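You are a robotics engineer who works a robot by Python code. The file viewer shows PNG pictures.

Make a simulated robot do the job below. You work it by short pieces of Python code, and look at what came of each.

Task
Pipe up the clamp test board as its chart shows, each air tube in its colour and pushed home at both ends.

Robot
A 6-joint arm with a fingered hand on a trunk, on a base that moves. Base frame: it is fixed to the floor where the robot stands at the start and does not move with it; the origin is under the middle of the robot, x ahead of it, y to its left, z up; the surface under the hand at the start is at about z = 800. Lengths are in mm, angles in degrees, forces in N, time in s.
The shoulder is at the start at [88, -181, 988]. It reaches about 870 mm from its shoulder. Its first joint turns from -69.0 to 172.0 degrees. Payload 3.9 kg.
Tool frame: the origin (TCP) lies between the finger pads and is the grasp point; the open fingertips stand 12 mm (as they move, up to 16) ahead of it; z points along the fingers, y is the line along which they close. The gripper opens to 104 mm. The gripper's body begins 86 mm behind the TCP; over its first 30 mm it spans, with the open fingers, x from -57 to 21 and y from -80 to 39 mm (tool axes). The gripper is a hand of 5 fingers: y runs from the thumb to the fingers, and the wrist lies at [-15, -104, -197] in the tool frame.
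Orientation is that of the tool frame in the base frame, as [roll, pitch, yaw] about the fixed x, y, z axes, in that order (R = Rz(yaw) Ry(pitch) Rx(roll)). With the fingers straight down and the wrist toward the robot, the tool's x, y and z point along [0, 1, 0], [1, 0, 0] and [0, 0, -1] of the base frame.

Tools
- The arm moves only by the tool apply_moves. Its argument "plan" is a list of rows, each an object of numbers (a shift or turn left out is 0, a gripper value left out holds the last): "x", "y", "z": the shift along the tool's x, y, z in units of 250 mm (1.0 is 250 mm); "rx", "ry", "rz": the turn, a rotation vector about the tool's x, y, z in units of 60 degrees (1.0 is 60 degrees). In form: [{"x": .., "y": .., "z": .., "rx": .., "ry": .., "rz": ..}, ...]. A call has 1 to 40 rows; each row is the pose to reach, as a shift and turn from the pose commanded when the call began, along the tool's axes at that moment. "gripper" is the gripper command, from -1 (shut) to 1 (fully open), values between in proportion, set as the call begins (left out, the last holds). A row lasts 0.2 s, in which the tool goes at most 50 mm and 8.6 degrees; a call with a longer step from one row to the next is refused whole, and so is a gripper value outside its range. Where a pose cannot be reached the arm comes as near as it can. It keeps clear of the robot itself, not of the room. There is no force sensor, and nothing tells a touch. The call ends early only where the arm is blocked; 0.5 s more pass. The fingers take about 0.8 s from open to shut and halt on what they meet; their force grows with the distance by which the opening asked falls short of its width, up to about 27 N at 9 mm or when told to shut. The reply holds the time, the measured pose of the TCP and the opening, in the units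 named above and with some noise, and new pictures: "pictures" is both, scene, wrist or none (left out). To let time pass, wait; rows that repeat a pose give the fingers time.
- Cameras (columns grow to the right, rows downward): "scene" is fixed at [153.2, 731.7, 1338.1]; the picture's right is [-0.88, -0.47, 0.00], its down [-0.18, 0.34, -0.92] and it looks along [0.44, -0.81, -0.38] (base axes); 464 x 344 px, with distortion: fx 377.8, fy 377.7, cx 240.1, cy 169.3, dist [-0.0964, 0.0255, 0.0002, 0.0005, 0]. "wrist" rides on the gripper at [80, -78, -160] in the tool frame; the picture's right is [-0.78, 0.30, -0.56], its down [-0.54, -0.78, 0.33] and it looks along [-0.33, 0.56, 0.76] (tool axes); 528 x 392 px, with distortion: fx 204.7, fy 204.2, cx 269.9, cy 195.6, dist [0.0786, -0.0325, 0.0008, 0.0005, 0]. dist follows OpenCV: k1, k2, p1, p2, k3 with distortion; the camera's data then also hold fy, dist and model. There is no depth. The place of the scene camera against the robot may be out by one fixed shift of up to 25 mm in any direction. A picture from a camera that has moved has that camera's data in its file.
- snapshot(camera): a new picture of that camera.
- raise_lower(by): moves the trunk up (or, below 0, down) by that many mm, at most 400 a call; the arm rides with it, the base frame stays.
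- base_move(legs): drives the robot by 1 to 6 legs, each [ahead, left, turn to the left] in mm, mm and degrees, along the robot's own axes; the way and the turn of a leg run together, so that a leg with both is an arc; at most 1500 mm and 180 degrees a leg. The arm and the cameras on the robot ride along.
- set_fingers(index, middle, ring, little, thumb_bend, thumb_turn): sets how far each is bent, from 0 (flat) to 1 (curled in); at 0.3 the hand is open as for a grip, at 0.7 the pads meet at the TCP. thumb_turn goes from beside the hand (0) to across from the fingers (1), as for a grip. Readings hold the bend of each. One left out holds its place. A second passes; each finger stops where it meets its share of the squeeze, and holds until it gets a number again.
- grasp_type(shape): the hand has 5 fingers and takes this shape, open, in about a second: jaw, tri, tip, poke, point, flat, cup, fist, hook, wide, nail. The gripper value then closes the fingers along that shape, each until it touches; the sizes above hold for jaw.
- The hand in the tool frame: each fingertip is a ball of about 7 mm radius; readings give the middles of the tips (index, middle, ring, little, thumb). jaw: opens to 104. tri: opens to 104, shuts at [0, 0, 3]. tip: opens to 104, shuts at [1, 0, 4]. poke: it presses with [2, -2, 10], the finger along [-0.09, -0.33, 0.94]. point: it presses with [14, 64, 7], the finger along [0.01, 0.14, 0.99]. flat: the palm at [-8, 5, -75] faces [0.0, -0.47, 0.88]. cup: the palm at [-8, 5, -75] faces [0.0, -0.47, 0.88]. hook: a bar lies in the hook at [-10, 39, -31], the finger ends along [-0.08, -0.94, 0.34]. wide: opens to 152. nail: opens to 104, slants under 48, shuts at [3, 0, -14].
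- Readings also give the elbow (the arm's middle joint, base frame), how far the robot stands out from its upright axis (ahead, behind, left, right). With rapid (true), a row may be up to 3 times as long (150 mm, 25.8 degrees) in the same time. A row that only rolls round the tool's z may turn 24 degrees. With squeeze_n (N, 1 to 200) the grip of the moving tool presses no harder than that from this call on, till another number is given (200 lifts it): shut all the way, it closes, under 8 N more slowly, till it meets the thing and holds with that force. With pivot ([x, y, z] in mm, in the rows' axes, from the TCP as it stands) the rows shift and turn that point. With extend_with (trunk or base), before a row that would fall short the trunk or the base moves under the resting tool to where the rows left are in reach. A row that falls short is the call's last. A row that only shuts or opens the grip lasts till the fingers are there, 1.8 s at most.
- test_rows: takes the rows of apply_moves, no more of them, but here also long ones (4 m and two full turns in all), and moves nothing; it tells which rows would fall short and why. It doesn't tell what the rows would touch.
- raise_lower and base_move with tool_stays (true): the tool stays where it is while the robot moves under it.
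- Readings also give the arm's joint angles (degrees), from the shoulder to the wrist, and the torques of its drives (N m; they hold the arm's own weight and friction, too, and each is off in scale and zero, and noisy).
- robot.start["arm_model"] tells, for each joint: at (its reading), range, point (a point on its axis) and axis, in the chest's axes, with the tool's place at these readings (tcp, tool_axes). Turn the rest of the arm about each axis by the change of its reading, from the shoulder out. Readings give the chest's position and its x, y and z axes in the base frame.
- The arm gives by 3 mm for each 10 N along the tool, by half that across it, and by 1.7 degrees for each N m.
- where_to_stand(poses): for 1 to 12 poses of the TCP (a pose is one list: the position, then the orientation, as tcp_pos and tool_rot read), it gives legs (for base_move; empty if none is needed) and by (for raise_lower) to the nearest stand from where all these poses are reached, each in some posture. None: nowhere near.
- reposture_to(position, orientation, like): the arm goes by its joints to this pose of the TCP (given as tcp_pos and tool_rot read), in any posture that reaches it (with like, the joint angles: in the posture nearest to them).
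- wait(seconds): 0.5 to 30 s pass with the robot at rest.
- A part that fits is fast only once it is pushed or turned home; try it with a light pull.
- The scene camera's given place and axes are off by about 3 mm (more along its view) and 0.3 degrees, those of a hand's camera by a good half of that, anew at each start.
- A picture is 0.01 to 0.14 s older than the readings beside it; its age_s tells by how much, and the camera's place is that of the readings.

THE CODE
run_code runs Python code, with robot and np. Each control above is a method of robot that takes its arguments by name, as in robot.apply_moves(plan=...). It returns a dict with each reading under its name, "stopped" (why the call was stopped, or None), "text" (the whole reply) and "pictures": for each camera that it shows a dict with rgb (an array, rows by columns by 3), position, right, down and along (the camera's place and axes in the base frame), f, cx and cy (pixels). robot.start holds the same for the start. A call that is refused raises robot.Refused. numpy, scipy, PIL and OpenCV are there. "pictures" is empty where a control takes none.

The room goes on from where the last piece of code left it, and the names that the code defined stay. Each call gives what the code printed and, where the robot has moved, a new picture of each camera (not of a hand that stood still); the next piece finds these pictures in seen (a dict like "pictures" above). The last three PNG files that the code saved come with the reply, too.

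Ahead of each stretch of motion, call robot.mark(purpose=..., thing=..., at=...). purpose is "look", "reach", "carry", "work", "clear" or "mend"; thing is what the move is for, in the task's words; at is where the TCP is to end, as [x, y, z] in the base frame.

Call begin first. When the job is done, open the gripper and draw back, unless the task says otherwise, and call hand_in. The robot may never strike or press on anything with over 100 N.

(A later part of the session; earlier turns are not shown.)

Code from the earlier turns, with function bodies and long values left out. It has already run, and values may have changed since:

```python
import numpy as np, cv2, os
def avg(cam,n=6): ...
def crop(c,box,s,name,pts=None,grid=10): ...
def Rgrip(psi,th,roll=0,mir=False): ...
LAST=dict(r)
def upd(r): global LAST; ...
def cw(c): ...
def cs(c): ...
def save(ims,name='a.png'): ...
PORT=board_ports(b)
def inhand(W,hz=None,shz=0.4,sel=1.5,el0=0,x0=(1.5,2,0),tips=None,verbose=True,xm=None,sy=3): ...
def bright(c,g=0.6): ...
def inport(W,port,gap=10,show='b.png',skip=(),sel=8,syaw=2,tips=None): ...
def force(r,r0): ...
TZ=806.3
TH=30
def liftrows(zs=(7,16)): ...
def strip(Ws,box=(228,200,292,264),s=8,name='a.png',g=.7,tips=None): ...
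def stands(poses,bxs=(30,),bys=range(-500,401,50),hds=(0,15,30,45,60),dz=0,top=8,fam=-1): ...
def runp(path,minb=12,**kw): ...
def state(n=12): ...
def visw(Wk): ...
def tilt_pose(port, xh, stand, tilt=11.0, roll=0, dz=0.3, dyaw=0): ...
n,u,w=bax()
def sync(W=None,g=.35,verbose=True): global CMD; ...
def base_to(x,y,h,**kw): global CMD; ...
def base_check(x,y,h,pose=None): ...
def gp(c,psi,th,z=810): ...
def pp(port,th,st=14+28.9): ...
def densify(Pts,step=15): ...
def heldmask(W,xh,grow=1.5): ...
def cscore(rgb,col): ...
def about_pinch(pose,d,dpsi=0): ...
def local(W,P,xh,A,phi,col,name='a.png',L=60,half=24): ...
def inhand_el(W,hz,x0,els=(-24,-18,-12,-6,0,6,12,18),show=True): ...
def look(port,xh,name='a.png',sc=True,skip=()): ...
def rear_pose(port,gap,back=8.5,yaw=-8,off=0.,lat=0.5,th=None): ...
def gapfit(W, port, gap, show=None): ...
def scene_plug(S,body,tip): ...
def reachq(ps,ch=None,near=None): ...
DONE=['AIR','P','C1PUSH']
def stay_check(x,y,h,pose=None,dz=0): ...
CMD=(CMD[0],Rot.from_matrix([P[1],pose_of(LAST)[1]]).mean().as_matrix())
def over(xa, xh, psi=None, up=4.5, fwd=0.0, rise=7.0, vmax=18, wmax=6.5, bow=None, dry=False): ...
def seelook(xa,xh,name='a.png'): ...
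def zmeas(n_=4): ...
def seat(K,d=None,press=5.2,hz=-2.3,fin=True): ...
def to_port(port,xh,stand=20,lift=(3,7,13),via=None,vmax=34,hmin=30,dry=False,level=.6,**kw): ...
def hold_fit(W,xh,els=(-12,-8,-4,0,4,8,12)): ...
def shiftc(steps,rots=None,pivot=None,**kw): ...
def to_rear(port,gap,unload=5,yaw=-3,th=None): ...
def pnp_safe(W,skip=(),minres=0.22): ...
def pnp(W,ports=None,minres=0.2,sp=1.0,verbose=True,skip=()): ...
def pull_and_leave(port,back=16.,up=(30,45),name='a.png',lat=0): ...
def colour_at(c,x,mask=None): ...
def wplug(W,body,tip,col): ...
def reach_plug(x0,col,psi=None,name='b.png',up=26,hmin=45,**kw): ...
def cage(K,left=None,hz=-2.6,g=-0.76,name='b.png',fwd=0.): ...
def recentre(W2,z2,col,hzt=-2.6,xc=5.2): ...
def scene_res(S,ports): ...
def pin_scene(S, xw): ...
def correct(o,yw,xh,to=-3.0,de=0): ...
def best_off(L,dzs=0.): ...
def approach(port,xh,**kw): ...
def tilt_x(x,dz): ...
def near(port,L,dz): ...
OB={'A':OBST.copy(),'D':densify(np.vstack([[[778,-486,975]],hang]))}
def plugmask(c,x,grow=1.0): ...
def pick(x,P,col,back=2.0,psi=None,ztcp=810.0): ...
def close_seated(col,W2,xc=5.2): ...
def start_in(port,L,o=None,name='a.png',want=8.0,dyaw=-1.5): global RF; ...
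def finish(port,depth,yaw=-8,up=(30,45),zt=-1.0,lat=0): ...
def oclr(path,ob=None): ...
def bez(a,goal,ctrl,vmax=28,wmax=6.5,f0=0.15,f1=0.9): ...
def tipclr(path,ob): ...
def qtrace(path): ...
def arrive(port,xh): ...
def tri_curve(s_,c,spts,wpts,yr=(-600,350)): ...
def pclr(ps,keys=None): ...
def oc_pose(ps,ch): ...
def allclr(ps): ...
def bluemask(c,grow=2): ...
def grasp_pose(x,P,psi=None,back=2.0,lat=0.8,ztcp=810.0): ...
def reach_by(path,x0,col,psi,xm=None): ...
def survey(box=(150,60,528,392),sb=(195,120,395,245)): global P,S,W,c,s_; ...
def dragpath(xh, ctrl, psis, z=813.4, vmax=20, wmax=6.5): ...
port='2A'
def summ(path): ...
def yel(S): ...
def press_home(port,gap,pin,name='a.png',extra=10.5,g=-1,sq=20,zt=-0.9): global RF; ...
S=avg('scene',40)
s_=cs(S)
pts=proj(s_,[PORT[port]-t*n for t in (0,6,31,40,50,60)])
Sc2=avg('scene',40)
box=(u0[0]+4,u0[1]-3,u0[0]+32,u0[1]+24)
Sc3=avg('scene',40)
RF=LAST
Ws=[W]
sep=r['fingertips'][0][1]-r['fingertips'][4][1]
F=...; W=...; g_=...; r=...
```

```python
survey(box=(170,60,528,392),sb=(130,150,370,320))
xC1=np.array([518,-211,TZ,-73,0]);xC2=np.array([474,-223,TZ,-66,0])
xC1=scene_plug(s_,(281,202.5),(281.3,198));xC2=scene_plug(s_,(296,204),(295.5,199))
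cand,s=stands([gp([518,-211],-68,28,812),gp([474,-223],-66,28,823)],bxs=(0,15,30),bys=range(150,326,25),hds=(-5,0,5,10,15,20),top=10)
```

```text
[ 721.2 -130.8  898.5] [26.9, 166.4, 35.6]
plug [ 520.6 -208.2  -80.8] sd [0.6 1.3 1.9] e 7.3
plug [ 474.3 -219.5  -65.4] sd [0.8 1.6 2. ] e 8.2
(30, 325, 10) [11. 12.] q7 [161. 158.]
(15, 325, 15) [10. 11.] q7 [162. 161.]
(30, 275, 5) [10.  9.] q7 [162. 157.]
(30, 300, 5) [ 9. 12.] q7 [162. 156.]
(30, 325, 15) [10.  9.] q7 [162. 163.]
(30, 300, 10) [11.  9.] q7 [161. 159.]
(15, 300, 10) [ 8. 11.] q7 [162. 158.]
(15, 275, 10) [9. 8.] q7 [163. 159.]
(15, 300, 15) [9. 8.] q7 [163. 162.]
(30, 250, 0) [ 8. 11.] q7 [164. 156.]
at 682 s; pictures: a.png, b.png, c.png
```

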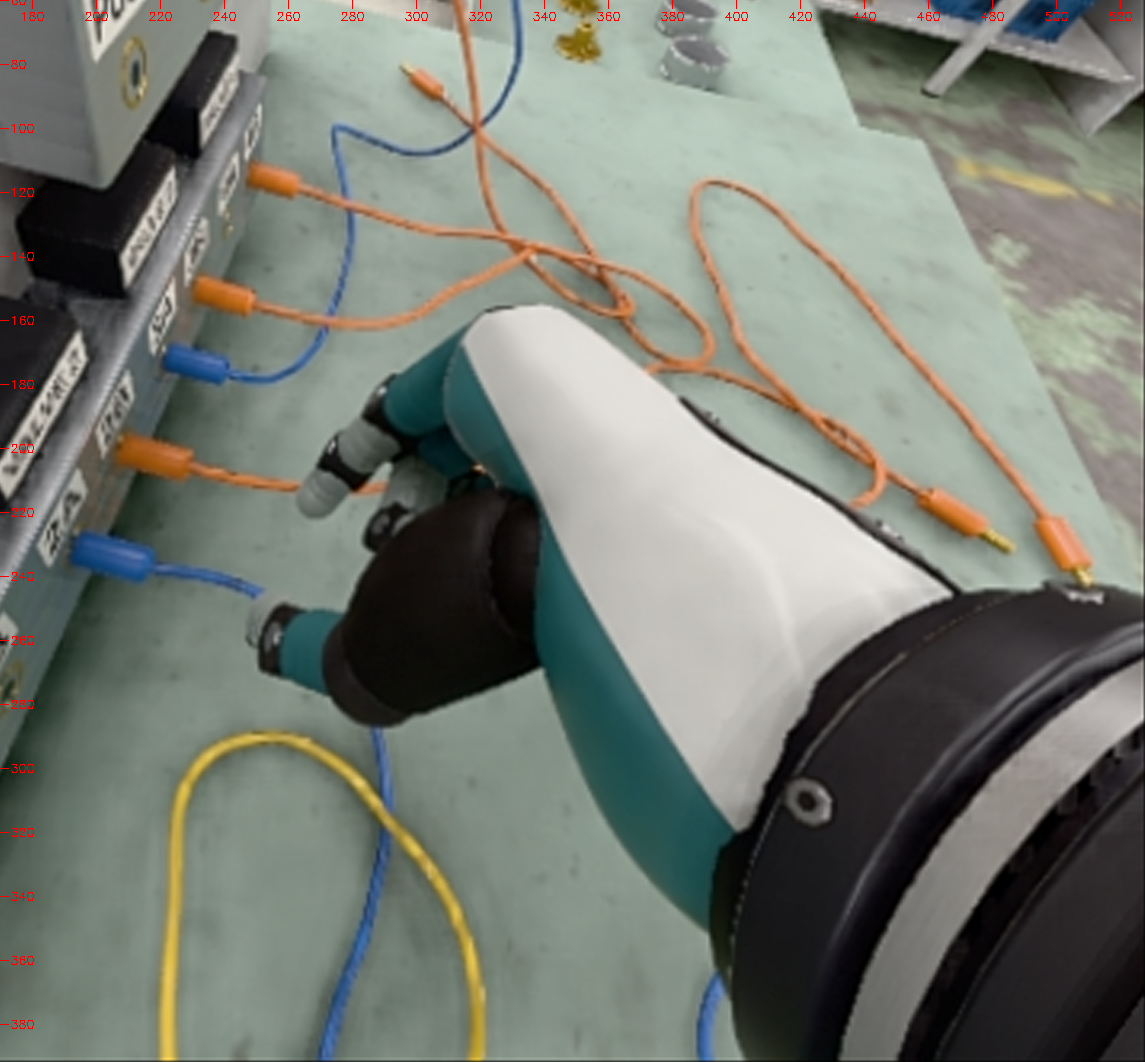

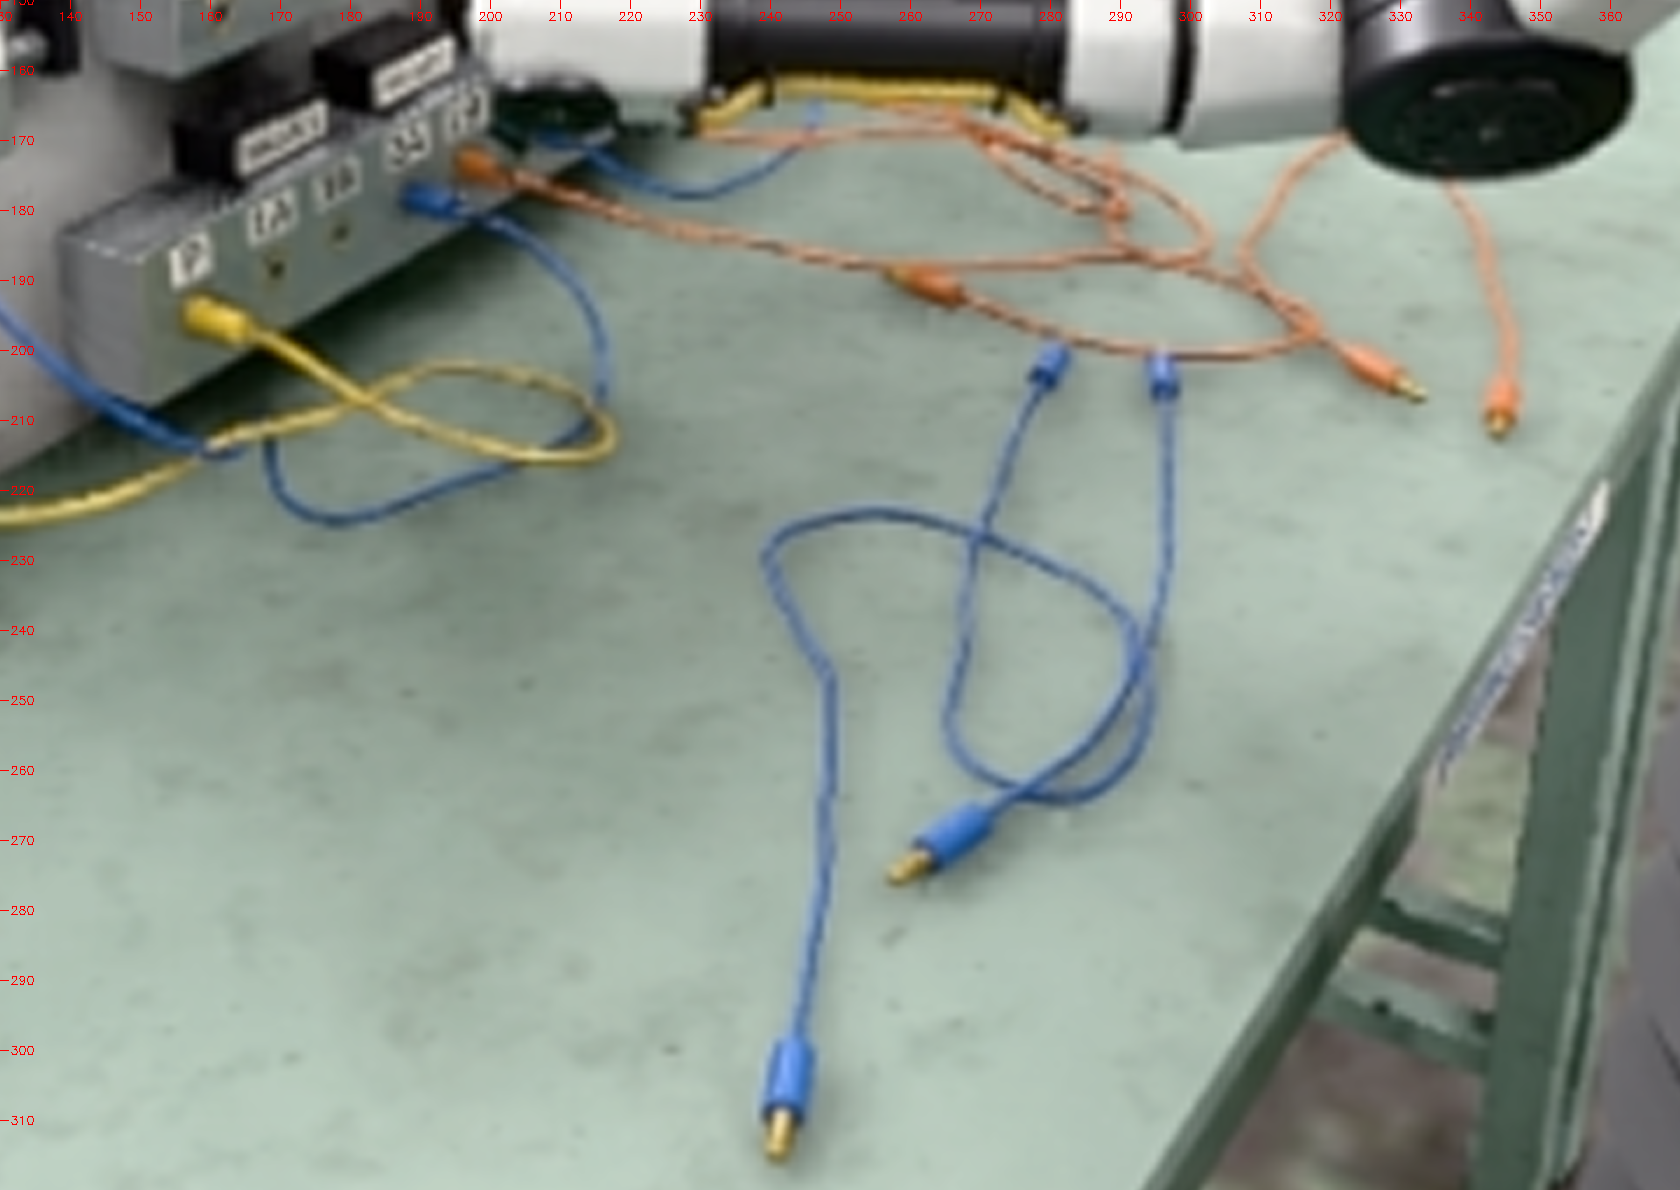

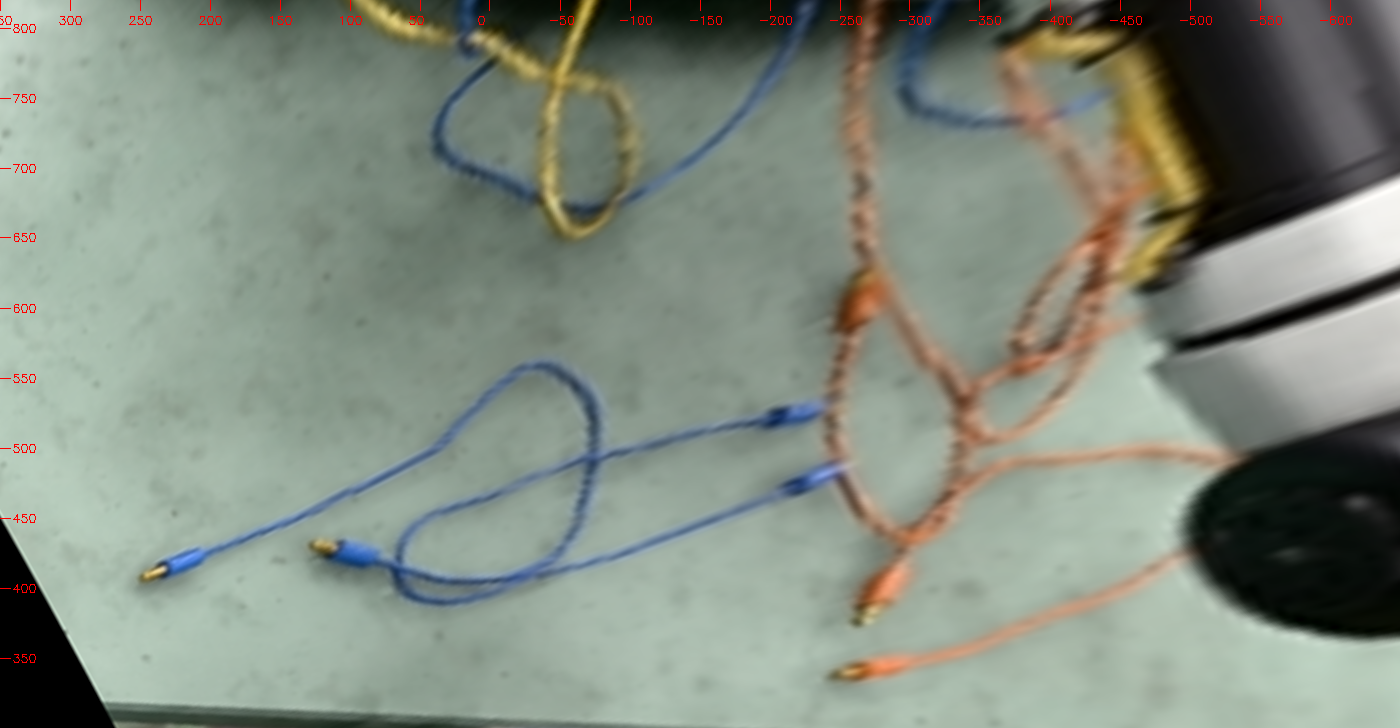

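```python
PS=[gp([474,-221],-62,28,812),gp([520,-208],-60,28,823)]
cand,s=stands(PS,bxs=(0,15,30),bys=range(100,301,25),hds=(0,5,10,15,20,25),top=8)
print('with 4A');cand,s=stands(PS+[rear_pose('4A',-8)],bxs=(15,30,50,70),bys=range(50,301,25),hds=(0,5,10,15,20,25),top=8)
print('4A');cand,s=stands([pp('4A',28,48.9),rear_pose('4A',-8)],bxs=(25,),bys=range(-100,201,50),hds=(10,15,20,28),top=12)
```

```text
(30, 300, 0) [18. 18.] q7 [153. 154.]
(15, 300, 5) [17. 18.] q7 [154. 154.]
(30, 275, 0) [16. 18.] q7 [153. 154.]
(0, 300, 10) [16. 17.] q7 [156. 155.]
(15, 250, 0) [15. 15.] q7 [155. 157.]
(30, 300, 5) [15. 19.] q7 [154. 153.]
(15, 275, 5) [14. 17.] q7 [155. 155.]
(0, 250, 5) [14. 15.] q7 [156. 157.]
with 4A
(70, 50, 5) [-0.  1. -1.] q7 [160. 161. 131.]
(70, 125, 10) [-3. -1.  2.] q7 [160. 158. 125.]
(70, 100, 10) [-3. -1.  9.] q7 [160. 159. 124.]
(70, 75, 10) [-4. -2. 13.] q7 [161. 160. 125.]
(70, 50, 10) [-4. -2. 16.] q7 [162. 162. 126.]
(70, 175, 15) [-5. -2.  1.] q7 [165. 161. 121.]
(70, 200, 20) [-5. -4.  5.] q7 [174. 167. 119.]
(70, 225, 25) [-2. -5.  5.] q7 [-173.  177.  119.]
4A
(25, -50, 28) [36. 23.] q7 [124. 132.]
(25, 0, 28) [39. 22.] q7 [123. 129.]
(25, -100, 28) [34. 21.] q7 [126. 135.]
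(25, 50, 28) [36. 18.] q7 [122. 127.]
(25, 100, 28) [32. 11.] q7 [120. 126.]
(25, 0, 20) [33.  4.] q7 [120. 132.]
(25, -50, 20) [33.  4.] q7 [122. 136.]
(25, 50, 20) [30. -3.] q7 [118. 131.]
(25, -100, 20) [31. -4.] q7 [125. 141.]
(25, 150, 28) [ 24. -10.] q7 [118. 126.]
(25, -50, 10) [ 14. -99.] q7 [126. 145.]
(25, -50, 15) [ 25. -99.] q7 [123. 141.]
at 682 s; pictures: none, as the robot has not moved
```

```python
OB['Y']=np.vstack([densify([PORT['P'],(776,4,853),(745,0,848),(700,-10,836),(655,-35,822),(680,-75,826),(725,-60,836),(735,0,845),(740,80,850),(770,160,854),PORT['AIR']],10)])
OB['A2']=densify([PORT['2A'],(765,-134,855),(730,-130,850),(700,-110,835),(680,-75,815)],10)
OB['A']=densify([PORT['C1PUSH'],(780,176,975),(755,170,965),(735,145,920),(725,110,870),(730,80,845)],10);OBST=np.vstack(list(OB.values()))
bc=base_check(15,250,0);print(bc.round(0),[round(np.linalg.norm(OBST-p[:3],axis=1).min()) for p in bc])
THING='blue air tube for 4A and CLAMP 2 PUSH'
robot.mark(purpose='reach',thing=THING,at=gp(xC2,-63,TH,810)[0].round(0).tolist())
r=base_to(15,250,0)
W,P=state(10);c=cw(W);crop(bright(c,.8),(0,0,528,392),2.2,'a.png',None,20)
g=gp([474,-221],-62,TH,836);path=bez(CMD,g,[(450,-290,890),g[0]+[-4,-8,35]],vmax=38,f0=0,f1=.9);qtrace(path)
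```

```text
[[ 722. -132.  901.   64.  105.]
 [ 686. -188.  901.   96.  105.]
 [ 642. -241.  901.  130.  105.]
 [ 592. -288.  901.  167.  105.]
 [ 535. -331.  901.  211.  105.]
 [ 474. -367.  901.  262.  105.]
 [ 407. -397.  901.  319.  105.]] [52, 61, 77, 81, 91, 113, 164]
base [14.0, 250.0, -0.3] t 684.3 measured - commanded [-3.  -2.  -0.7] rot err 0.48
[ 410. -381.  899.] [-45.  28.   0.] [ 15.  36.   0.  76. -10. -95. 132.] [ 0. 20. 78.  4.]
[ 425. -346.  895.] [-48.  28.  -0.] [ 19.  30.   0.  75. -17. -99. 134.] [ 0. 16. 84.  6.]
[ 438. -312.  889.] [-53.  28.  -0.] [  23.   24.    0.   71.  -23. -103.  137.] [ 0. 12. 88.  6.]
[ 451. -278.  880.] [-57.  28.  -0.] [  27.   19.    0.   67.  -28. -105.  141.] [ 0. 10. 88.  5.]
[ 463. -246.  867.] [-61.  28.  -0.] [  30.   14.    0.   61.  -31. -106.  146.] [ 0.  9. 85.  6.]
[ 470. -225.  850.] [-62.  28.  -0.] [  32.   11.    0.   56.  -33. -105.  150.] [ 0. 10. 79.  5.]
[ 473. -219.  836.] [-62.  28.  -0.] [  32.   10.    0.   53.  -33. -103.  152.] [ 0. 12. 75.  3.]
at 684 s; pictures: scene, wrist, a.png
```

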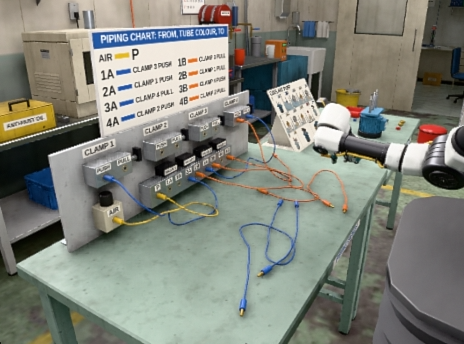

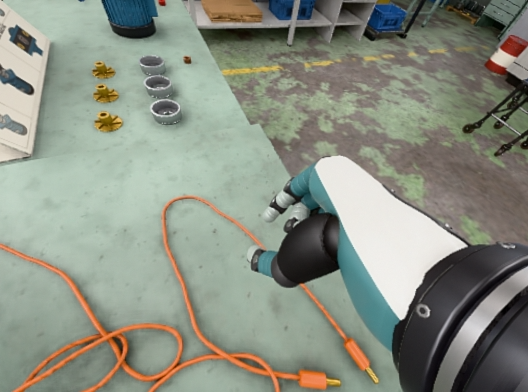

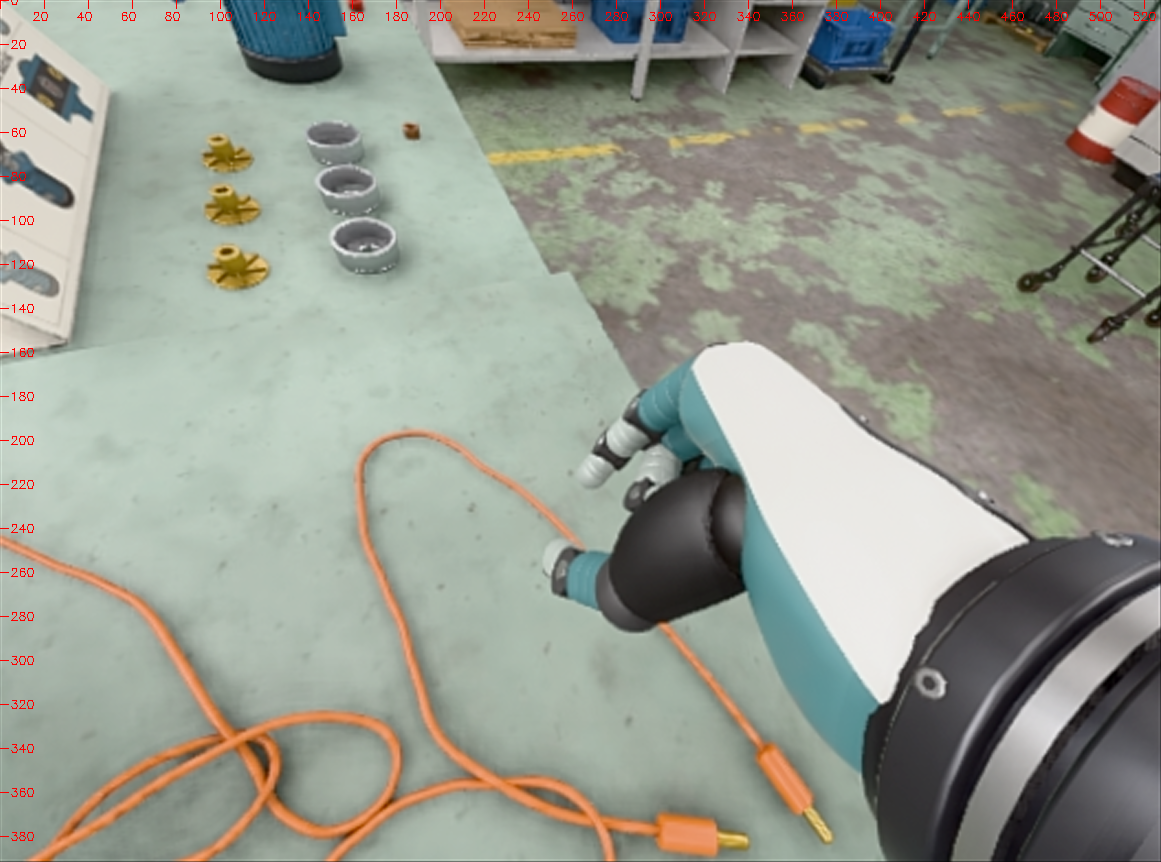

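```python
xH1=wplug(W,(312,379),(339,382.5),'o');xH2=wplug(W,(356,353.5),(377,381),'o')
crop(bright(c,.8),(20,300,320,392),4.5,'c.png',None,20)
xC2=np.array([474,-221,TZ,-65.5,0])
x,W,P=reach_by(path,xC2,'b',-62)
c=cw(W);crop(bright(c,.8),(130,150,370,350),4.5,'a.png',None,20);
```

```text
plug [ 396.2 -270.6  147.8] sd [0.1 0.  0.2] e 6.3 colour o 
plug [ 340.8 -266.1  100. ] sd [0.1 0.1 0.2] e 5.0 colour o 
rows 7 ikerr 0.0 margin 9 sv 75 dq 6 board 221 table 40 q end [  32.   10.    0.   53.  -33. -103.  152.]
t 686.1 tcp [472.4, -221.0, 837.6] rot [179.9, -27.8, -62.3] open 27.1 stopped None
  q [31.4, 10.4, 0.0, 55.0, -32.9, -103.8, 151.6] base [14.0, 250.0, -0.3] trunk [-384.0, 73.0]
  bend [0.6, 0.93, 0.95, 0.96, 0.6, 1.0] tips [[0.3, 19.5, 3.6], [-8.8, -4.0, -46.7], [-25.4, -7.5, -56.7], [-36.8, -8.5, -62.2], [-0.4, -21.1, 3.1]]
plug [ 475.8 -221.9  806.3  -66.7    0. ] e 13.1
measured - commanded [-0.8 -1.9  0.5]
at 686 s; pictures: scene, wrist, c.png, b.png, a.png
```

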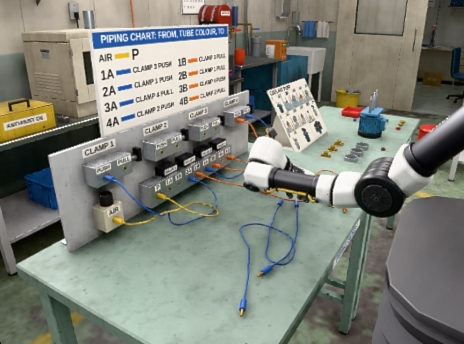

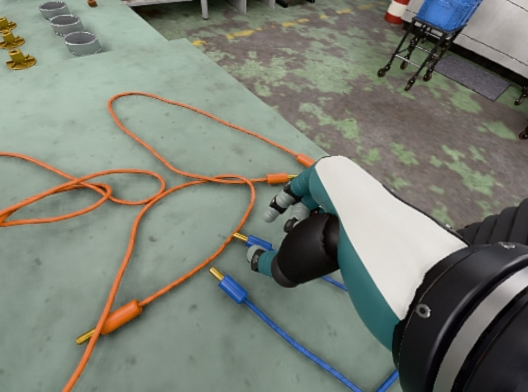

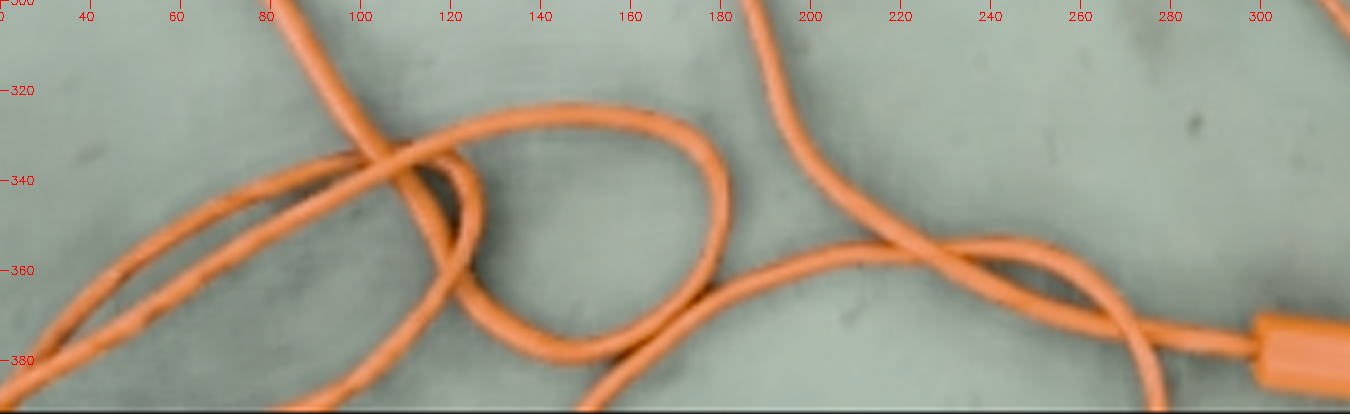

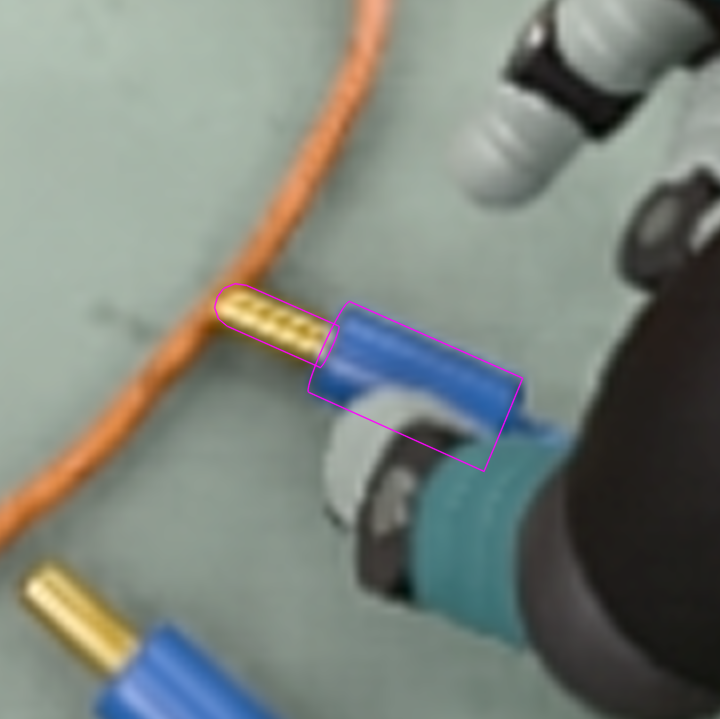

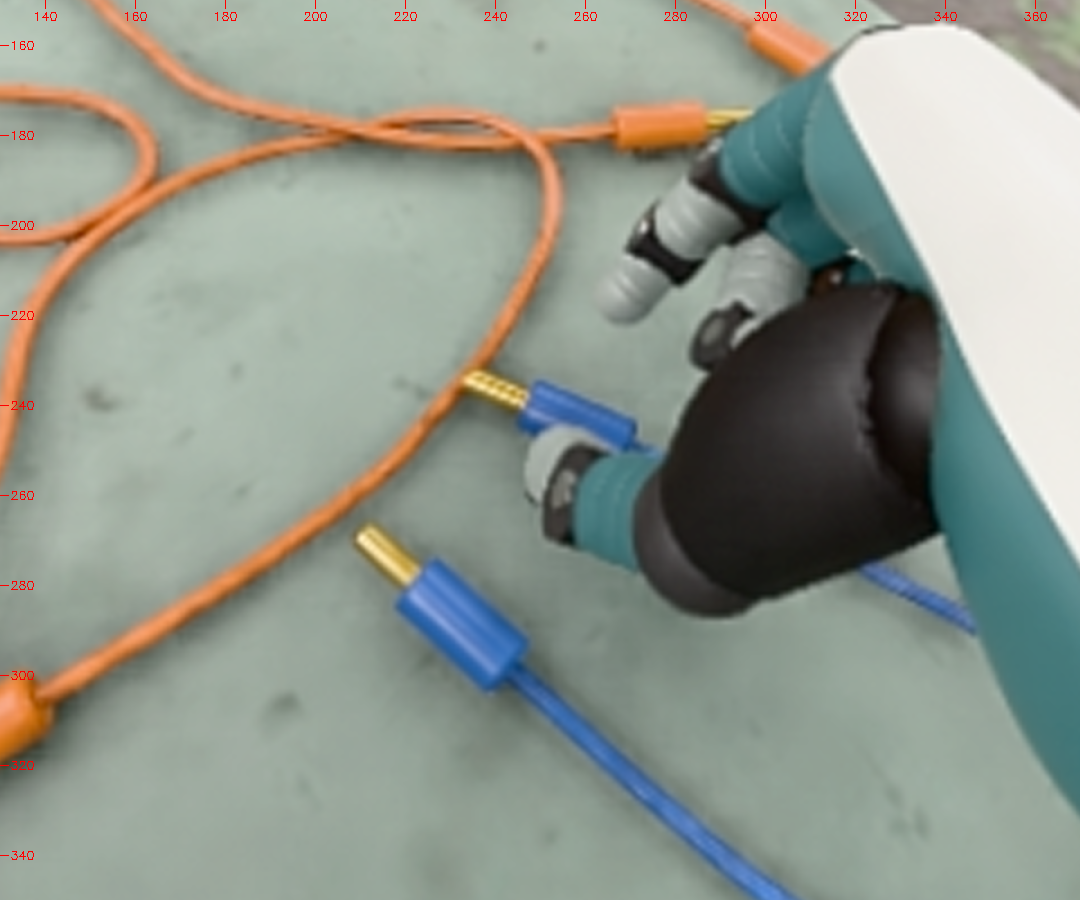

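```python
xC1=wplug(W,(232.5,288.5),(211.5,268.5),'b');xE1=wplug(W,(121,316),(79,341),'o')
xh,W,P=pick(x,P,'b',back=2,psi=-64)
robot.mark(purpose='carry',thing=THING,at=[xC1[0].round(),xC1[1].round(),829])
r=over(xC1,xh,psi=-65,rise=3,vmax=14)
W,P=state(10);xh,ct,m=inhand(W,hz=xh[2],x0=(xh[0],xh[1],xh[3]));print('visw',visw(W),r['fingertips'][0],r['fingertips'][4])
K=seelook(xC1,xh)
```

```text
plug [ 521.1 -206.9  -82.1] sd [0.  0.1 0.2] e 6.2 colour b 
plug [ 596.3 -252.8   -9.4] sd [0.1 0.  0.1] e 18.7 colour o 
in hand [ 4.5  1.2 -5.5 -1.2  0.7] tip [33.3  0.6 -5.1] e 12.9
visw 6.4 z 810.1 811.3989047578071 [0.8, 9.9, 3.1] [1.8, -11.1, 2.0]
rows 9 ikerr 0.0 margin 12 sv 38 dq 6 board 179 table 16 q end [ 46.   7.   0.  29. -35. -95. 160.]
t 691.0 tcp [517.4, -204.9, 828.8] rot [180.0, -28.2, -64.1] open 11.1 stopped None
  q [44.6, 7.4, 0.0, 31.3, -34.9, -96.6, 160.0] base [14.0, 250.0, -0.3] trunk [-384.0, 73.0]
  bend [0.67, 0.99, 1.0, 1.0, 0.66, 1.0] tips [[1.4, 11.0, 4.2], [-8.0, -3.0, -57.0], [-25.6, -5.9, -62.5], [-37.0, -7.2, -68.5], [0.8, -11.2, 2.3]]
in hand [ 3.9  2.  -5.4  0.   0. ] tip [32.8  2.  -5.4] e 14.8
visw [263.  228.5 235.    6.5] [1.4, 11.0, 4.2] [0.8, -11.2, 2.3]
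visw 6.4 anvil [ 521.3 -205.   -82. ] sd [0.3 0.6] held [ 520.3 -205.2  823.5] -64.1 | ahead 0.1 left -1.0 z 828.8 828.9482380937525 829.0048946072541
at 691 s; pictures: scene, wrist, c.png, a.png
```

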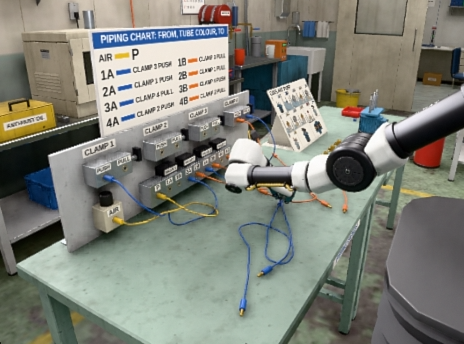

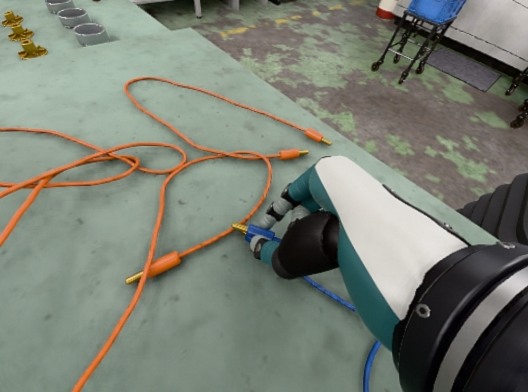

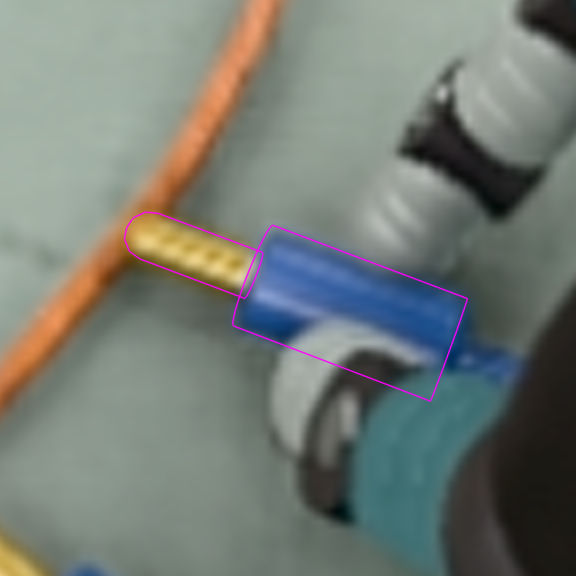

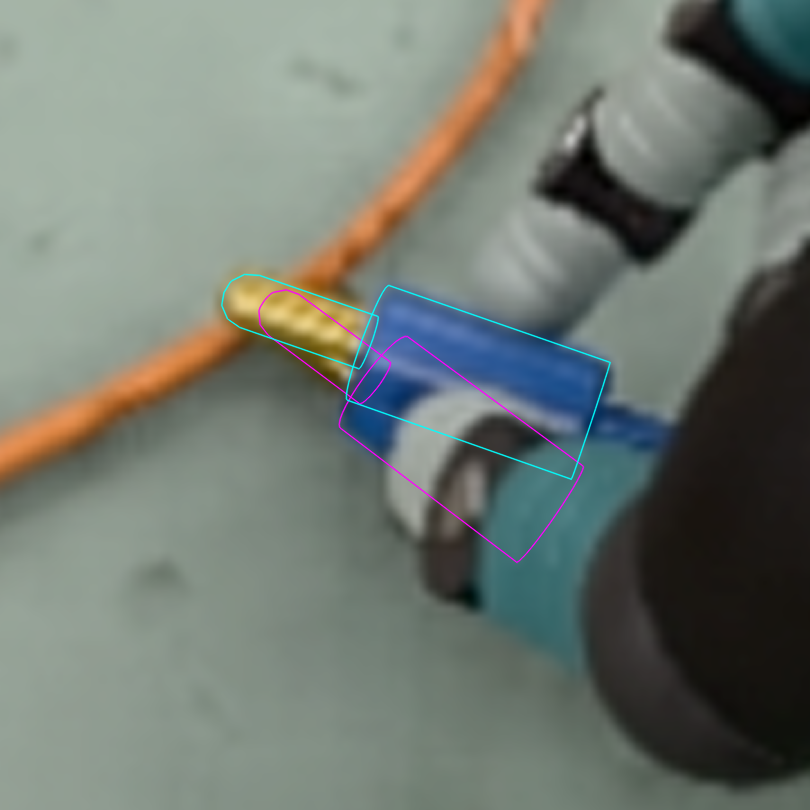

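```python
K['xh']=xh.copy();K['xh'][2]=-4.9
z2,W2=cage(K,left=-1.3,hz=-2.3,g=-0.76)
```

```text
contact z 824.1 (expected 823.9) -> hz -2.0 [1.7, 10.9, 3.5] [1.0, -11.2, 1.5] visw 8.8
at 695 s; pictures: scene, wrist, b.png
```

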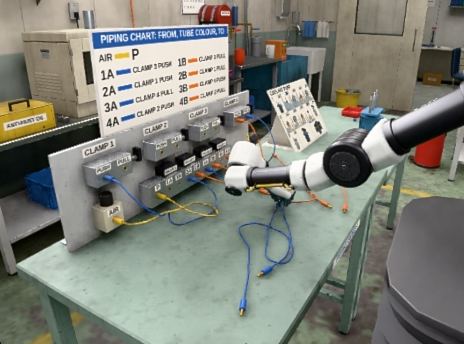

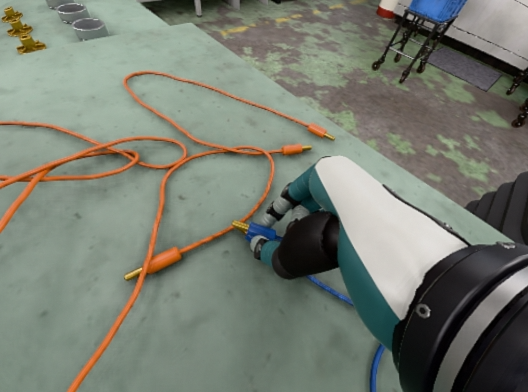

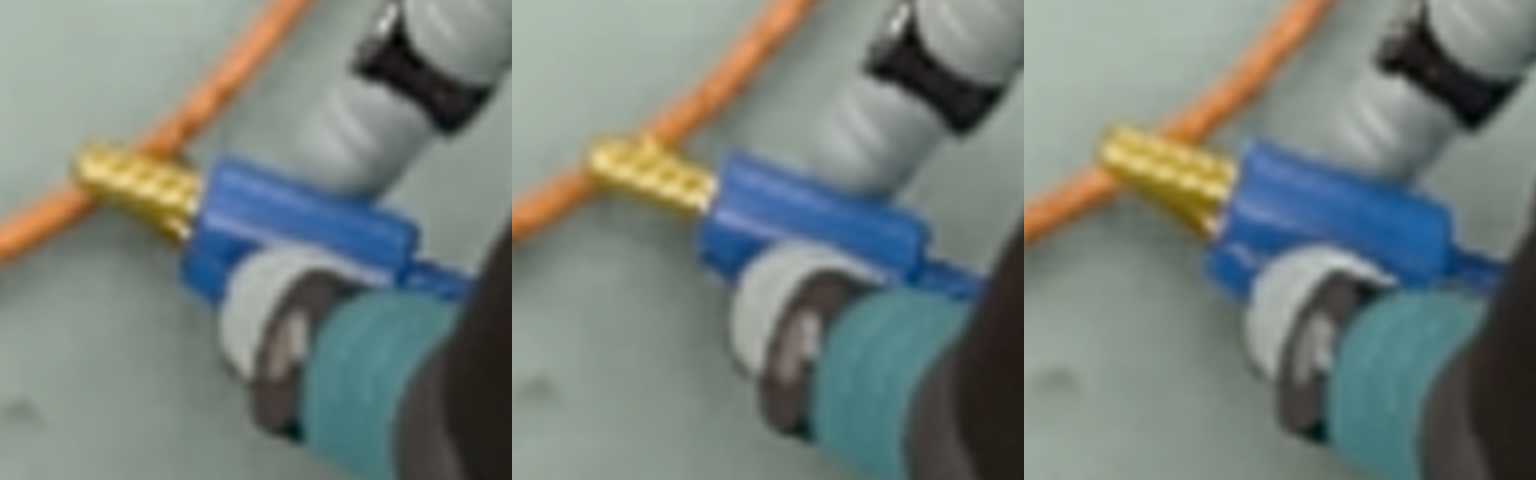

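```python
r=upd(robot.apply_moves(plan=[dict(x=0)]*4,gripper=-1,squeeze_n=8));z,W1=zmeas(10);hz=818.95-z
xh,ct,m=inhand(W1,hz=-3.4,x0=(3,1.2,0));vw=visw(W1);print('hz %.1f'%hz,r['fingertips'][0],r['fingertips'][4],r['opening'],'visw',vw);strip([W2,W1],box=(222,204,286,264),s=9,name='b.png')
```

```text
in hand [ 3.7  0.6 -3.3  1.   0.5] tip [32.6  1.1 -3.1] e 15.3
hz -2.2 [1.7, 10.9, 3.5] [1.0, -11.2, 1.5] 10.9 visw [261.5 225.5 234.1   8.6]
at 696 s; pictures: scene, wrist, b.png
```

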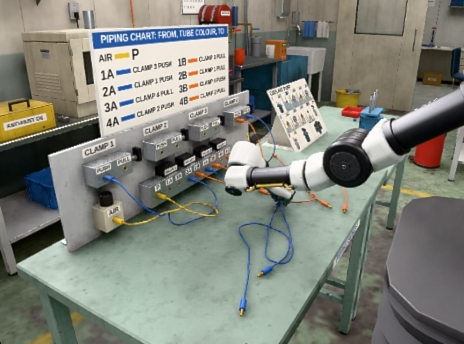

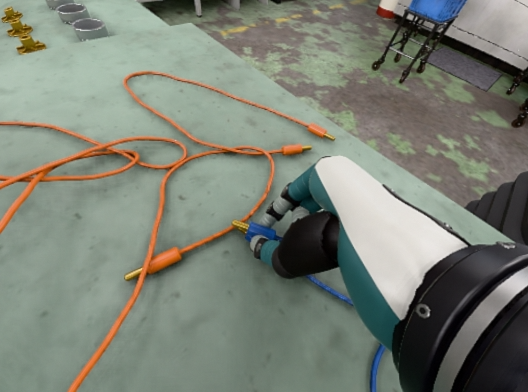

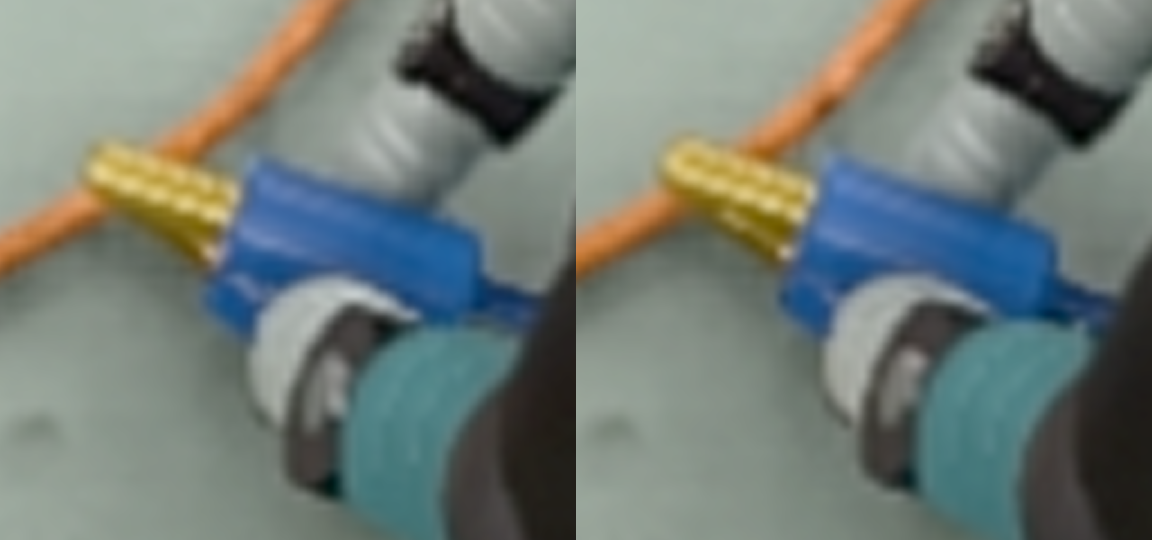

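```python
port='4A';xh[3]=0.;xh[1]=0.9
pre=liftrows((3,7,13));mid=(np.array([497,-240,897.]),Rgrip(-46,TH))
path=pre+bez(pre[-1],mid,[(517,-208,865),(505,-225,893)],vmax=22,f0=.0,f1=1.0);summ(path)
bc=base_check(25,0,28,mid);print(bc.round(0),[round(np.linalg.norm(OBST-p[:3],axis=1).min()) for p in bc])
robot.mark(purpose='carry',thing=THING+' to port '+port,at=tilt_pose(port,xh,0,0)[0].round(0).tolist())
r=runp(path);assert r is not None and r['fingertips'][0][1]-r['fingertips'][4][1]>18
r=base_to(25,0,28)
W,P=state(8);print(visw(W),r['fingertips'][0],r['fingertips'][4]);sync(W)
goal=tilt_pose(port,xh,20,tilt=0,dz=0)
path=bez(CMD,(goal[0]-2*n,goal[1]),[(680,-290,900),goal[0]-28*n+[0,0,20]],vmax=24,f0=0,f1=.7)+[goal];summ(path);print(oclr(path).round(0),tipclr(path,OBST))
```

```text
rows 8 ikerr 0.0 margin 11 sv 35 dq 12 board 176 table 28 q end [  29.   14.    0.   68.  -33. -101.  132.]
obst 70.0 pin 74
[[ 497. -240.  897.  234.  101.]
 [ 537. -240.  897.  200.  101.]
 [ 574. -238.  897.  171.  101.]
 [ 608. -232.  897.  145.  101.]
 [ 637. -224.  897.  125.  101.]
 [ 662. -214.  897.  109.  101.]
 [ 683. -202.  897.   97.  101.]] [133, 102, 81, 73, 68, 64, 59]
rows 8 ikerr 0.0 margin 11 sv 35 dq 12 board 176 table 28 q end [  29.   14.    0.   68.  -33. -101.  132.]
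t 697.6 tcp [495.8, -241.7, 896.9] rot [-179.5, -27.8, -46.6] open 11.2 stopped None
  q [29.0, 14.1, 0.0, 69.0, -33.0, -101.6, 132.4] base [14.0, 250.1, -0.3] trunk [-384.0, 73.0]
  bend [0.67, 1.0, 1.0, 1.0, 0.66, 1.0] tips [[1.3, 10.3, 3.3], [-8.4, -1.9, -58.3], [-24.8, -4.6, -65.1], [-36.9, -5.5, -70.2], [1.9, -10.9, 3.1]]
base [25.9, -2.6, 27.5] t 699.8 measured - commanded [-0.5  1.9 -0.8] rot err 0.48
[261.5 225.  233.7   8.7] [1.3, 10.3, 3.3] [1.9, -10.9, 3.1]
measured - commanded [-1.   1.4 -0.7]
rows 9 ikerr 0.0 margin 15 sv 79 dq 6 board 42 table 63 q end [ 27.  27.   0.  58. -20. -77. 122.]
obst 13.0 pin 35
[48. 37. 28. 26. 18. 13. 16. 16. 15.] [59, 47, 38, 35, 39, 45, 43, 42, 42]
at 700 s; pictures: scene, wrist
```

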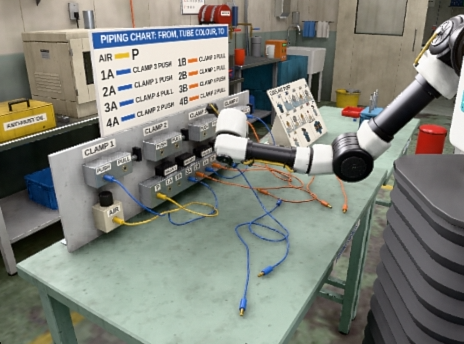

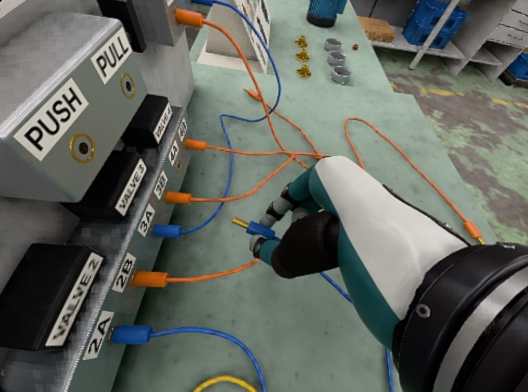

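```python
r=runp(path);assert r is not None
L,dz=arrive(port,xh)
```

```text
rows 9 ikerr 0.0 margin 15 sv 79 dq 6 board 42 table 63 q end [ 27.  27.   0.  58. -20. -77. 122.]
t 702.6 tcp [738.6, -310.5, 857.3] rot [-179.6, -27.4, -3.0] open 11.2 stopped None
  q [26.5, 27.1, 0.0, 58.7, -19.9, -77.6, 122.3] base [25.9, -0.2, 27.5] trunk [-384.0, 73.0]
  bend [0.67, 1.0, 1.0, 1.0, 0.66, 1.0] tips [[1.3, 10.3, 3.3], [-8.4, -1.9, -58.3], [-24.8, -4.6, -65.1], [-36.9, -5.5, -70.2], [1.9, -10.9, 3.1]]
measured - commanded [ 0.5  1.9 -0.5]
pitch {-12: np.float64(12.03), -8: np.float64(10.71), -4: np.float64(9.2), 0: np.float64(7.91), 4: np.float64(7.35), 8: np.float64(7.32), 12: np.float64(7.69)} yaw [-8.2 -6.8 -5.1 -4.  -2.6 -1.2  0.4]
pnp [-0.4  0.9 -0. ] {'4A': [-0.1, 0.1], 'C3PULL': [0.0, 0.0]}
in hand [ 4.3 -0.4 -3.3 -4.   0. ] visw 9.4 | tip kin [-19.2  -1.7  -0.5] pnp [-19.5  -0.6  -0.5] yaw -4.1 el -0.6 | centre off axis [ 1.2 -0.3]
pin above fit 2.6 mm (contrast 10)
at 703 s; pictures: scene, wrist, c.png
```

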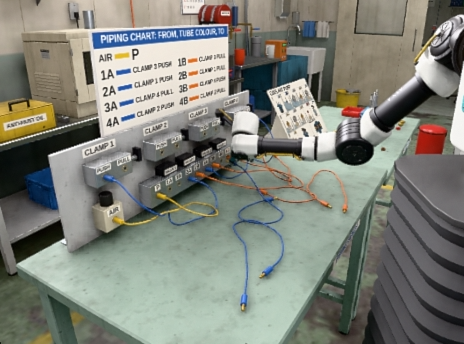

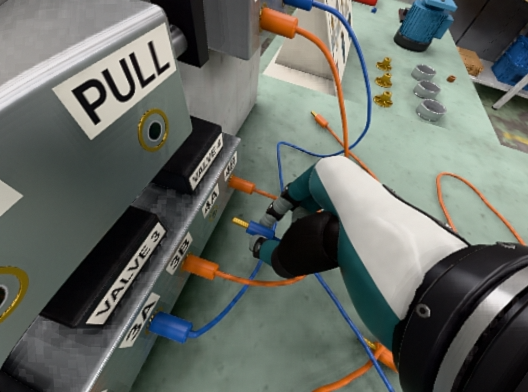

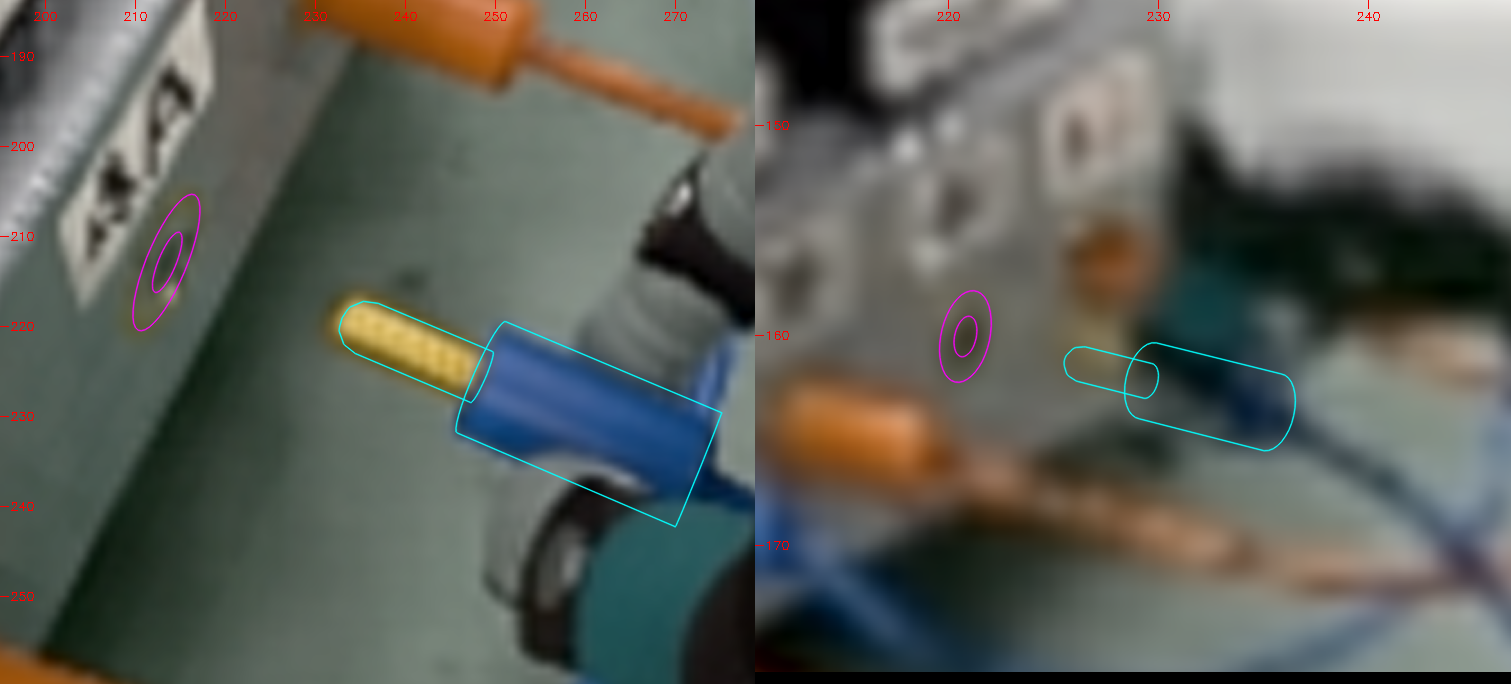

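```python
x=L['x'].copy();x[2]+=1.0;x[1]+=.43;L['x']=x;L['kin']=L['kin']+[0,.43,1];L['pnp']=L['pnp']+[0,.43,1]
L,dz=near(port,L,2.0);print(best_off(L))
```

```text
pnp [-0.7  0.1 -0.9] {'C3PUSH': [-0.1, -0.0], 'C3PULL': [0.1, 0.1]}
in hand [ 4.4  0.9 -2.3 -4.9  4. ] visw 9.6 | tip kin [-3.1 -2.3 -0.4] pnp [-2.8 -1.1 -0.4] yaw -2.6 el 1.0 | centre off axis [ 0.1 -0.9]
pin above fit 1.5 mm (contrast 16)
[-2.9 -1.5 -0.4]
at 704 s; pictures: scene, wrist, c.png
```

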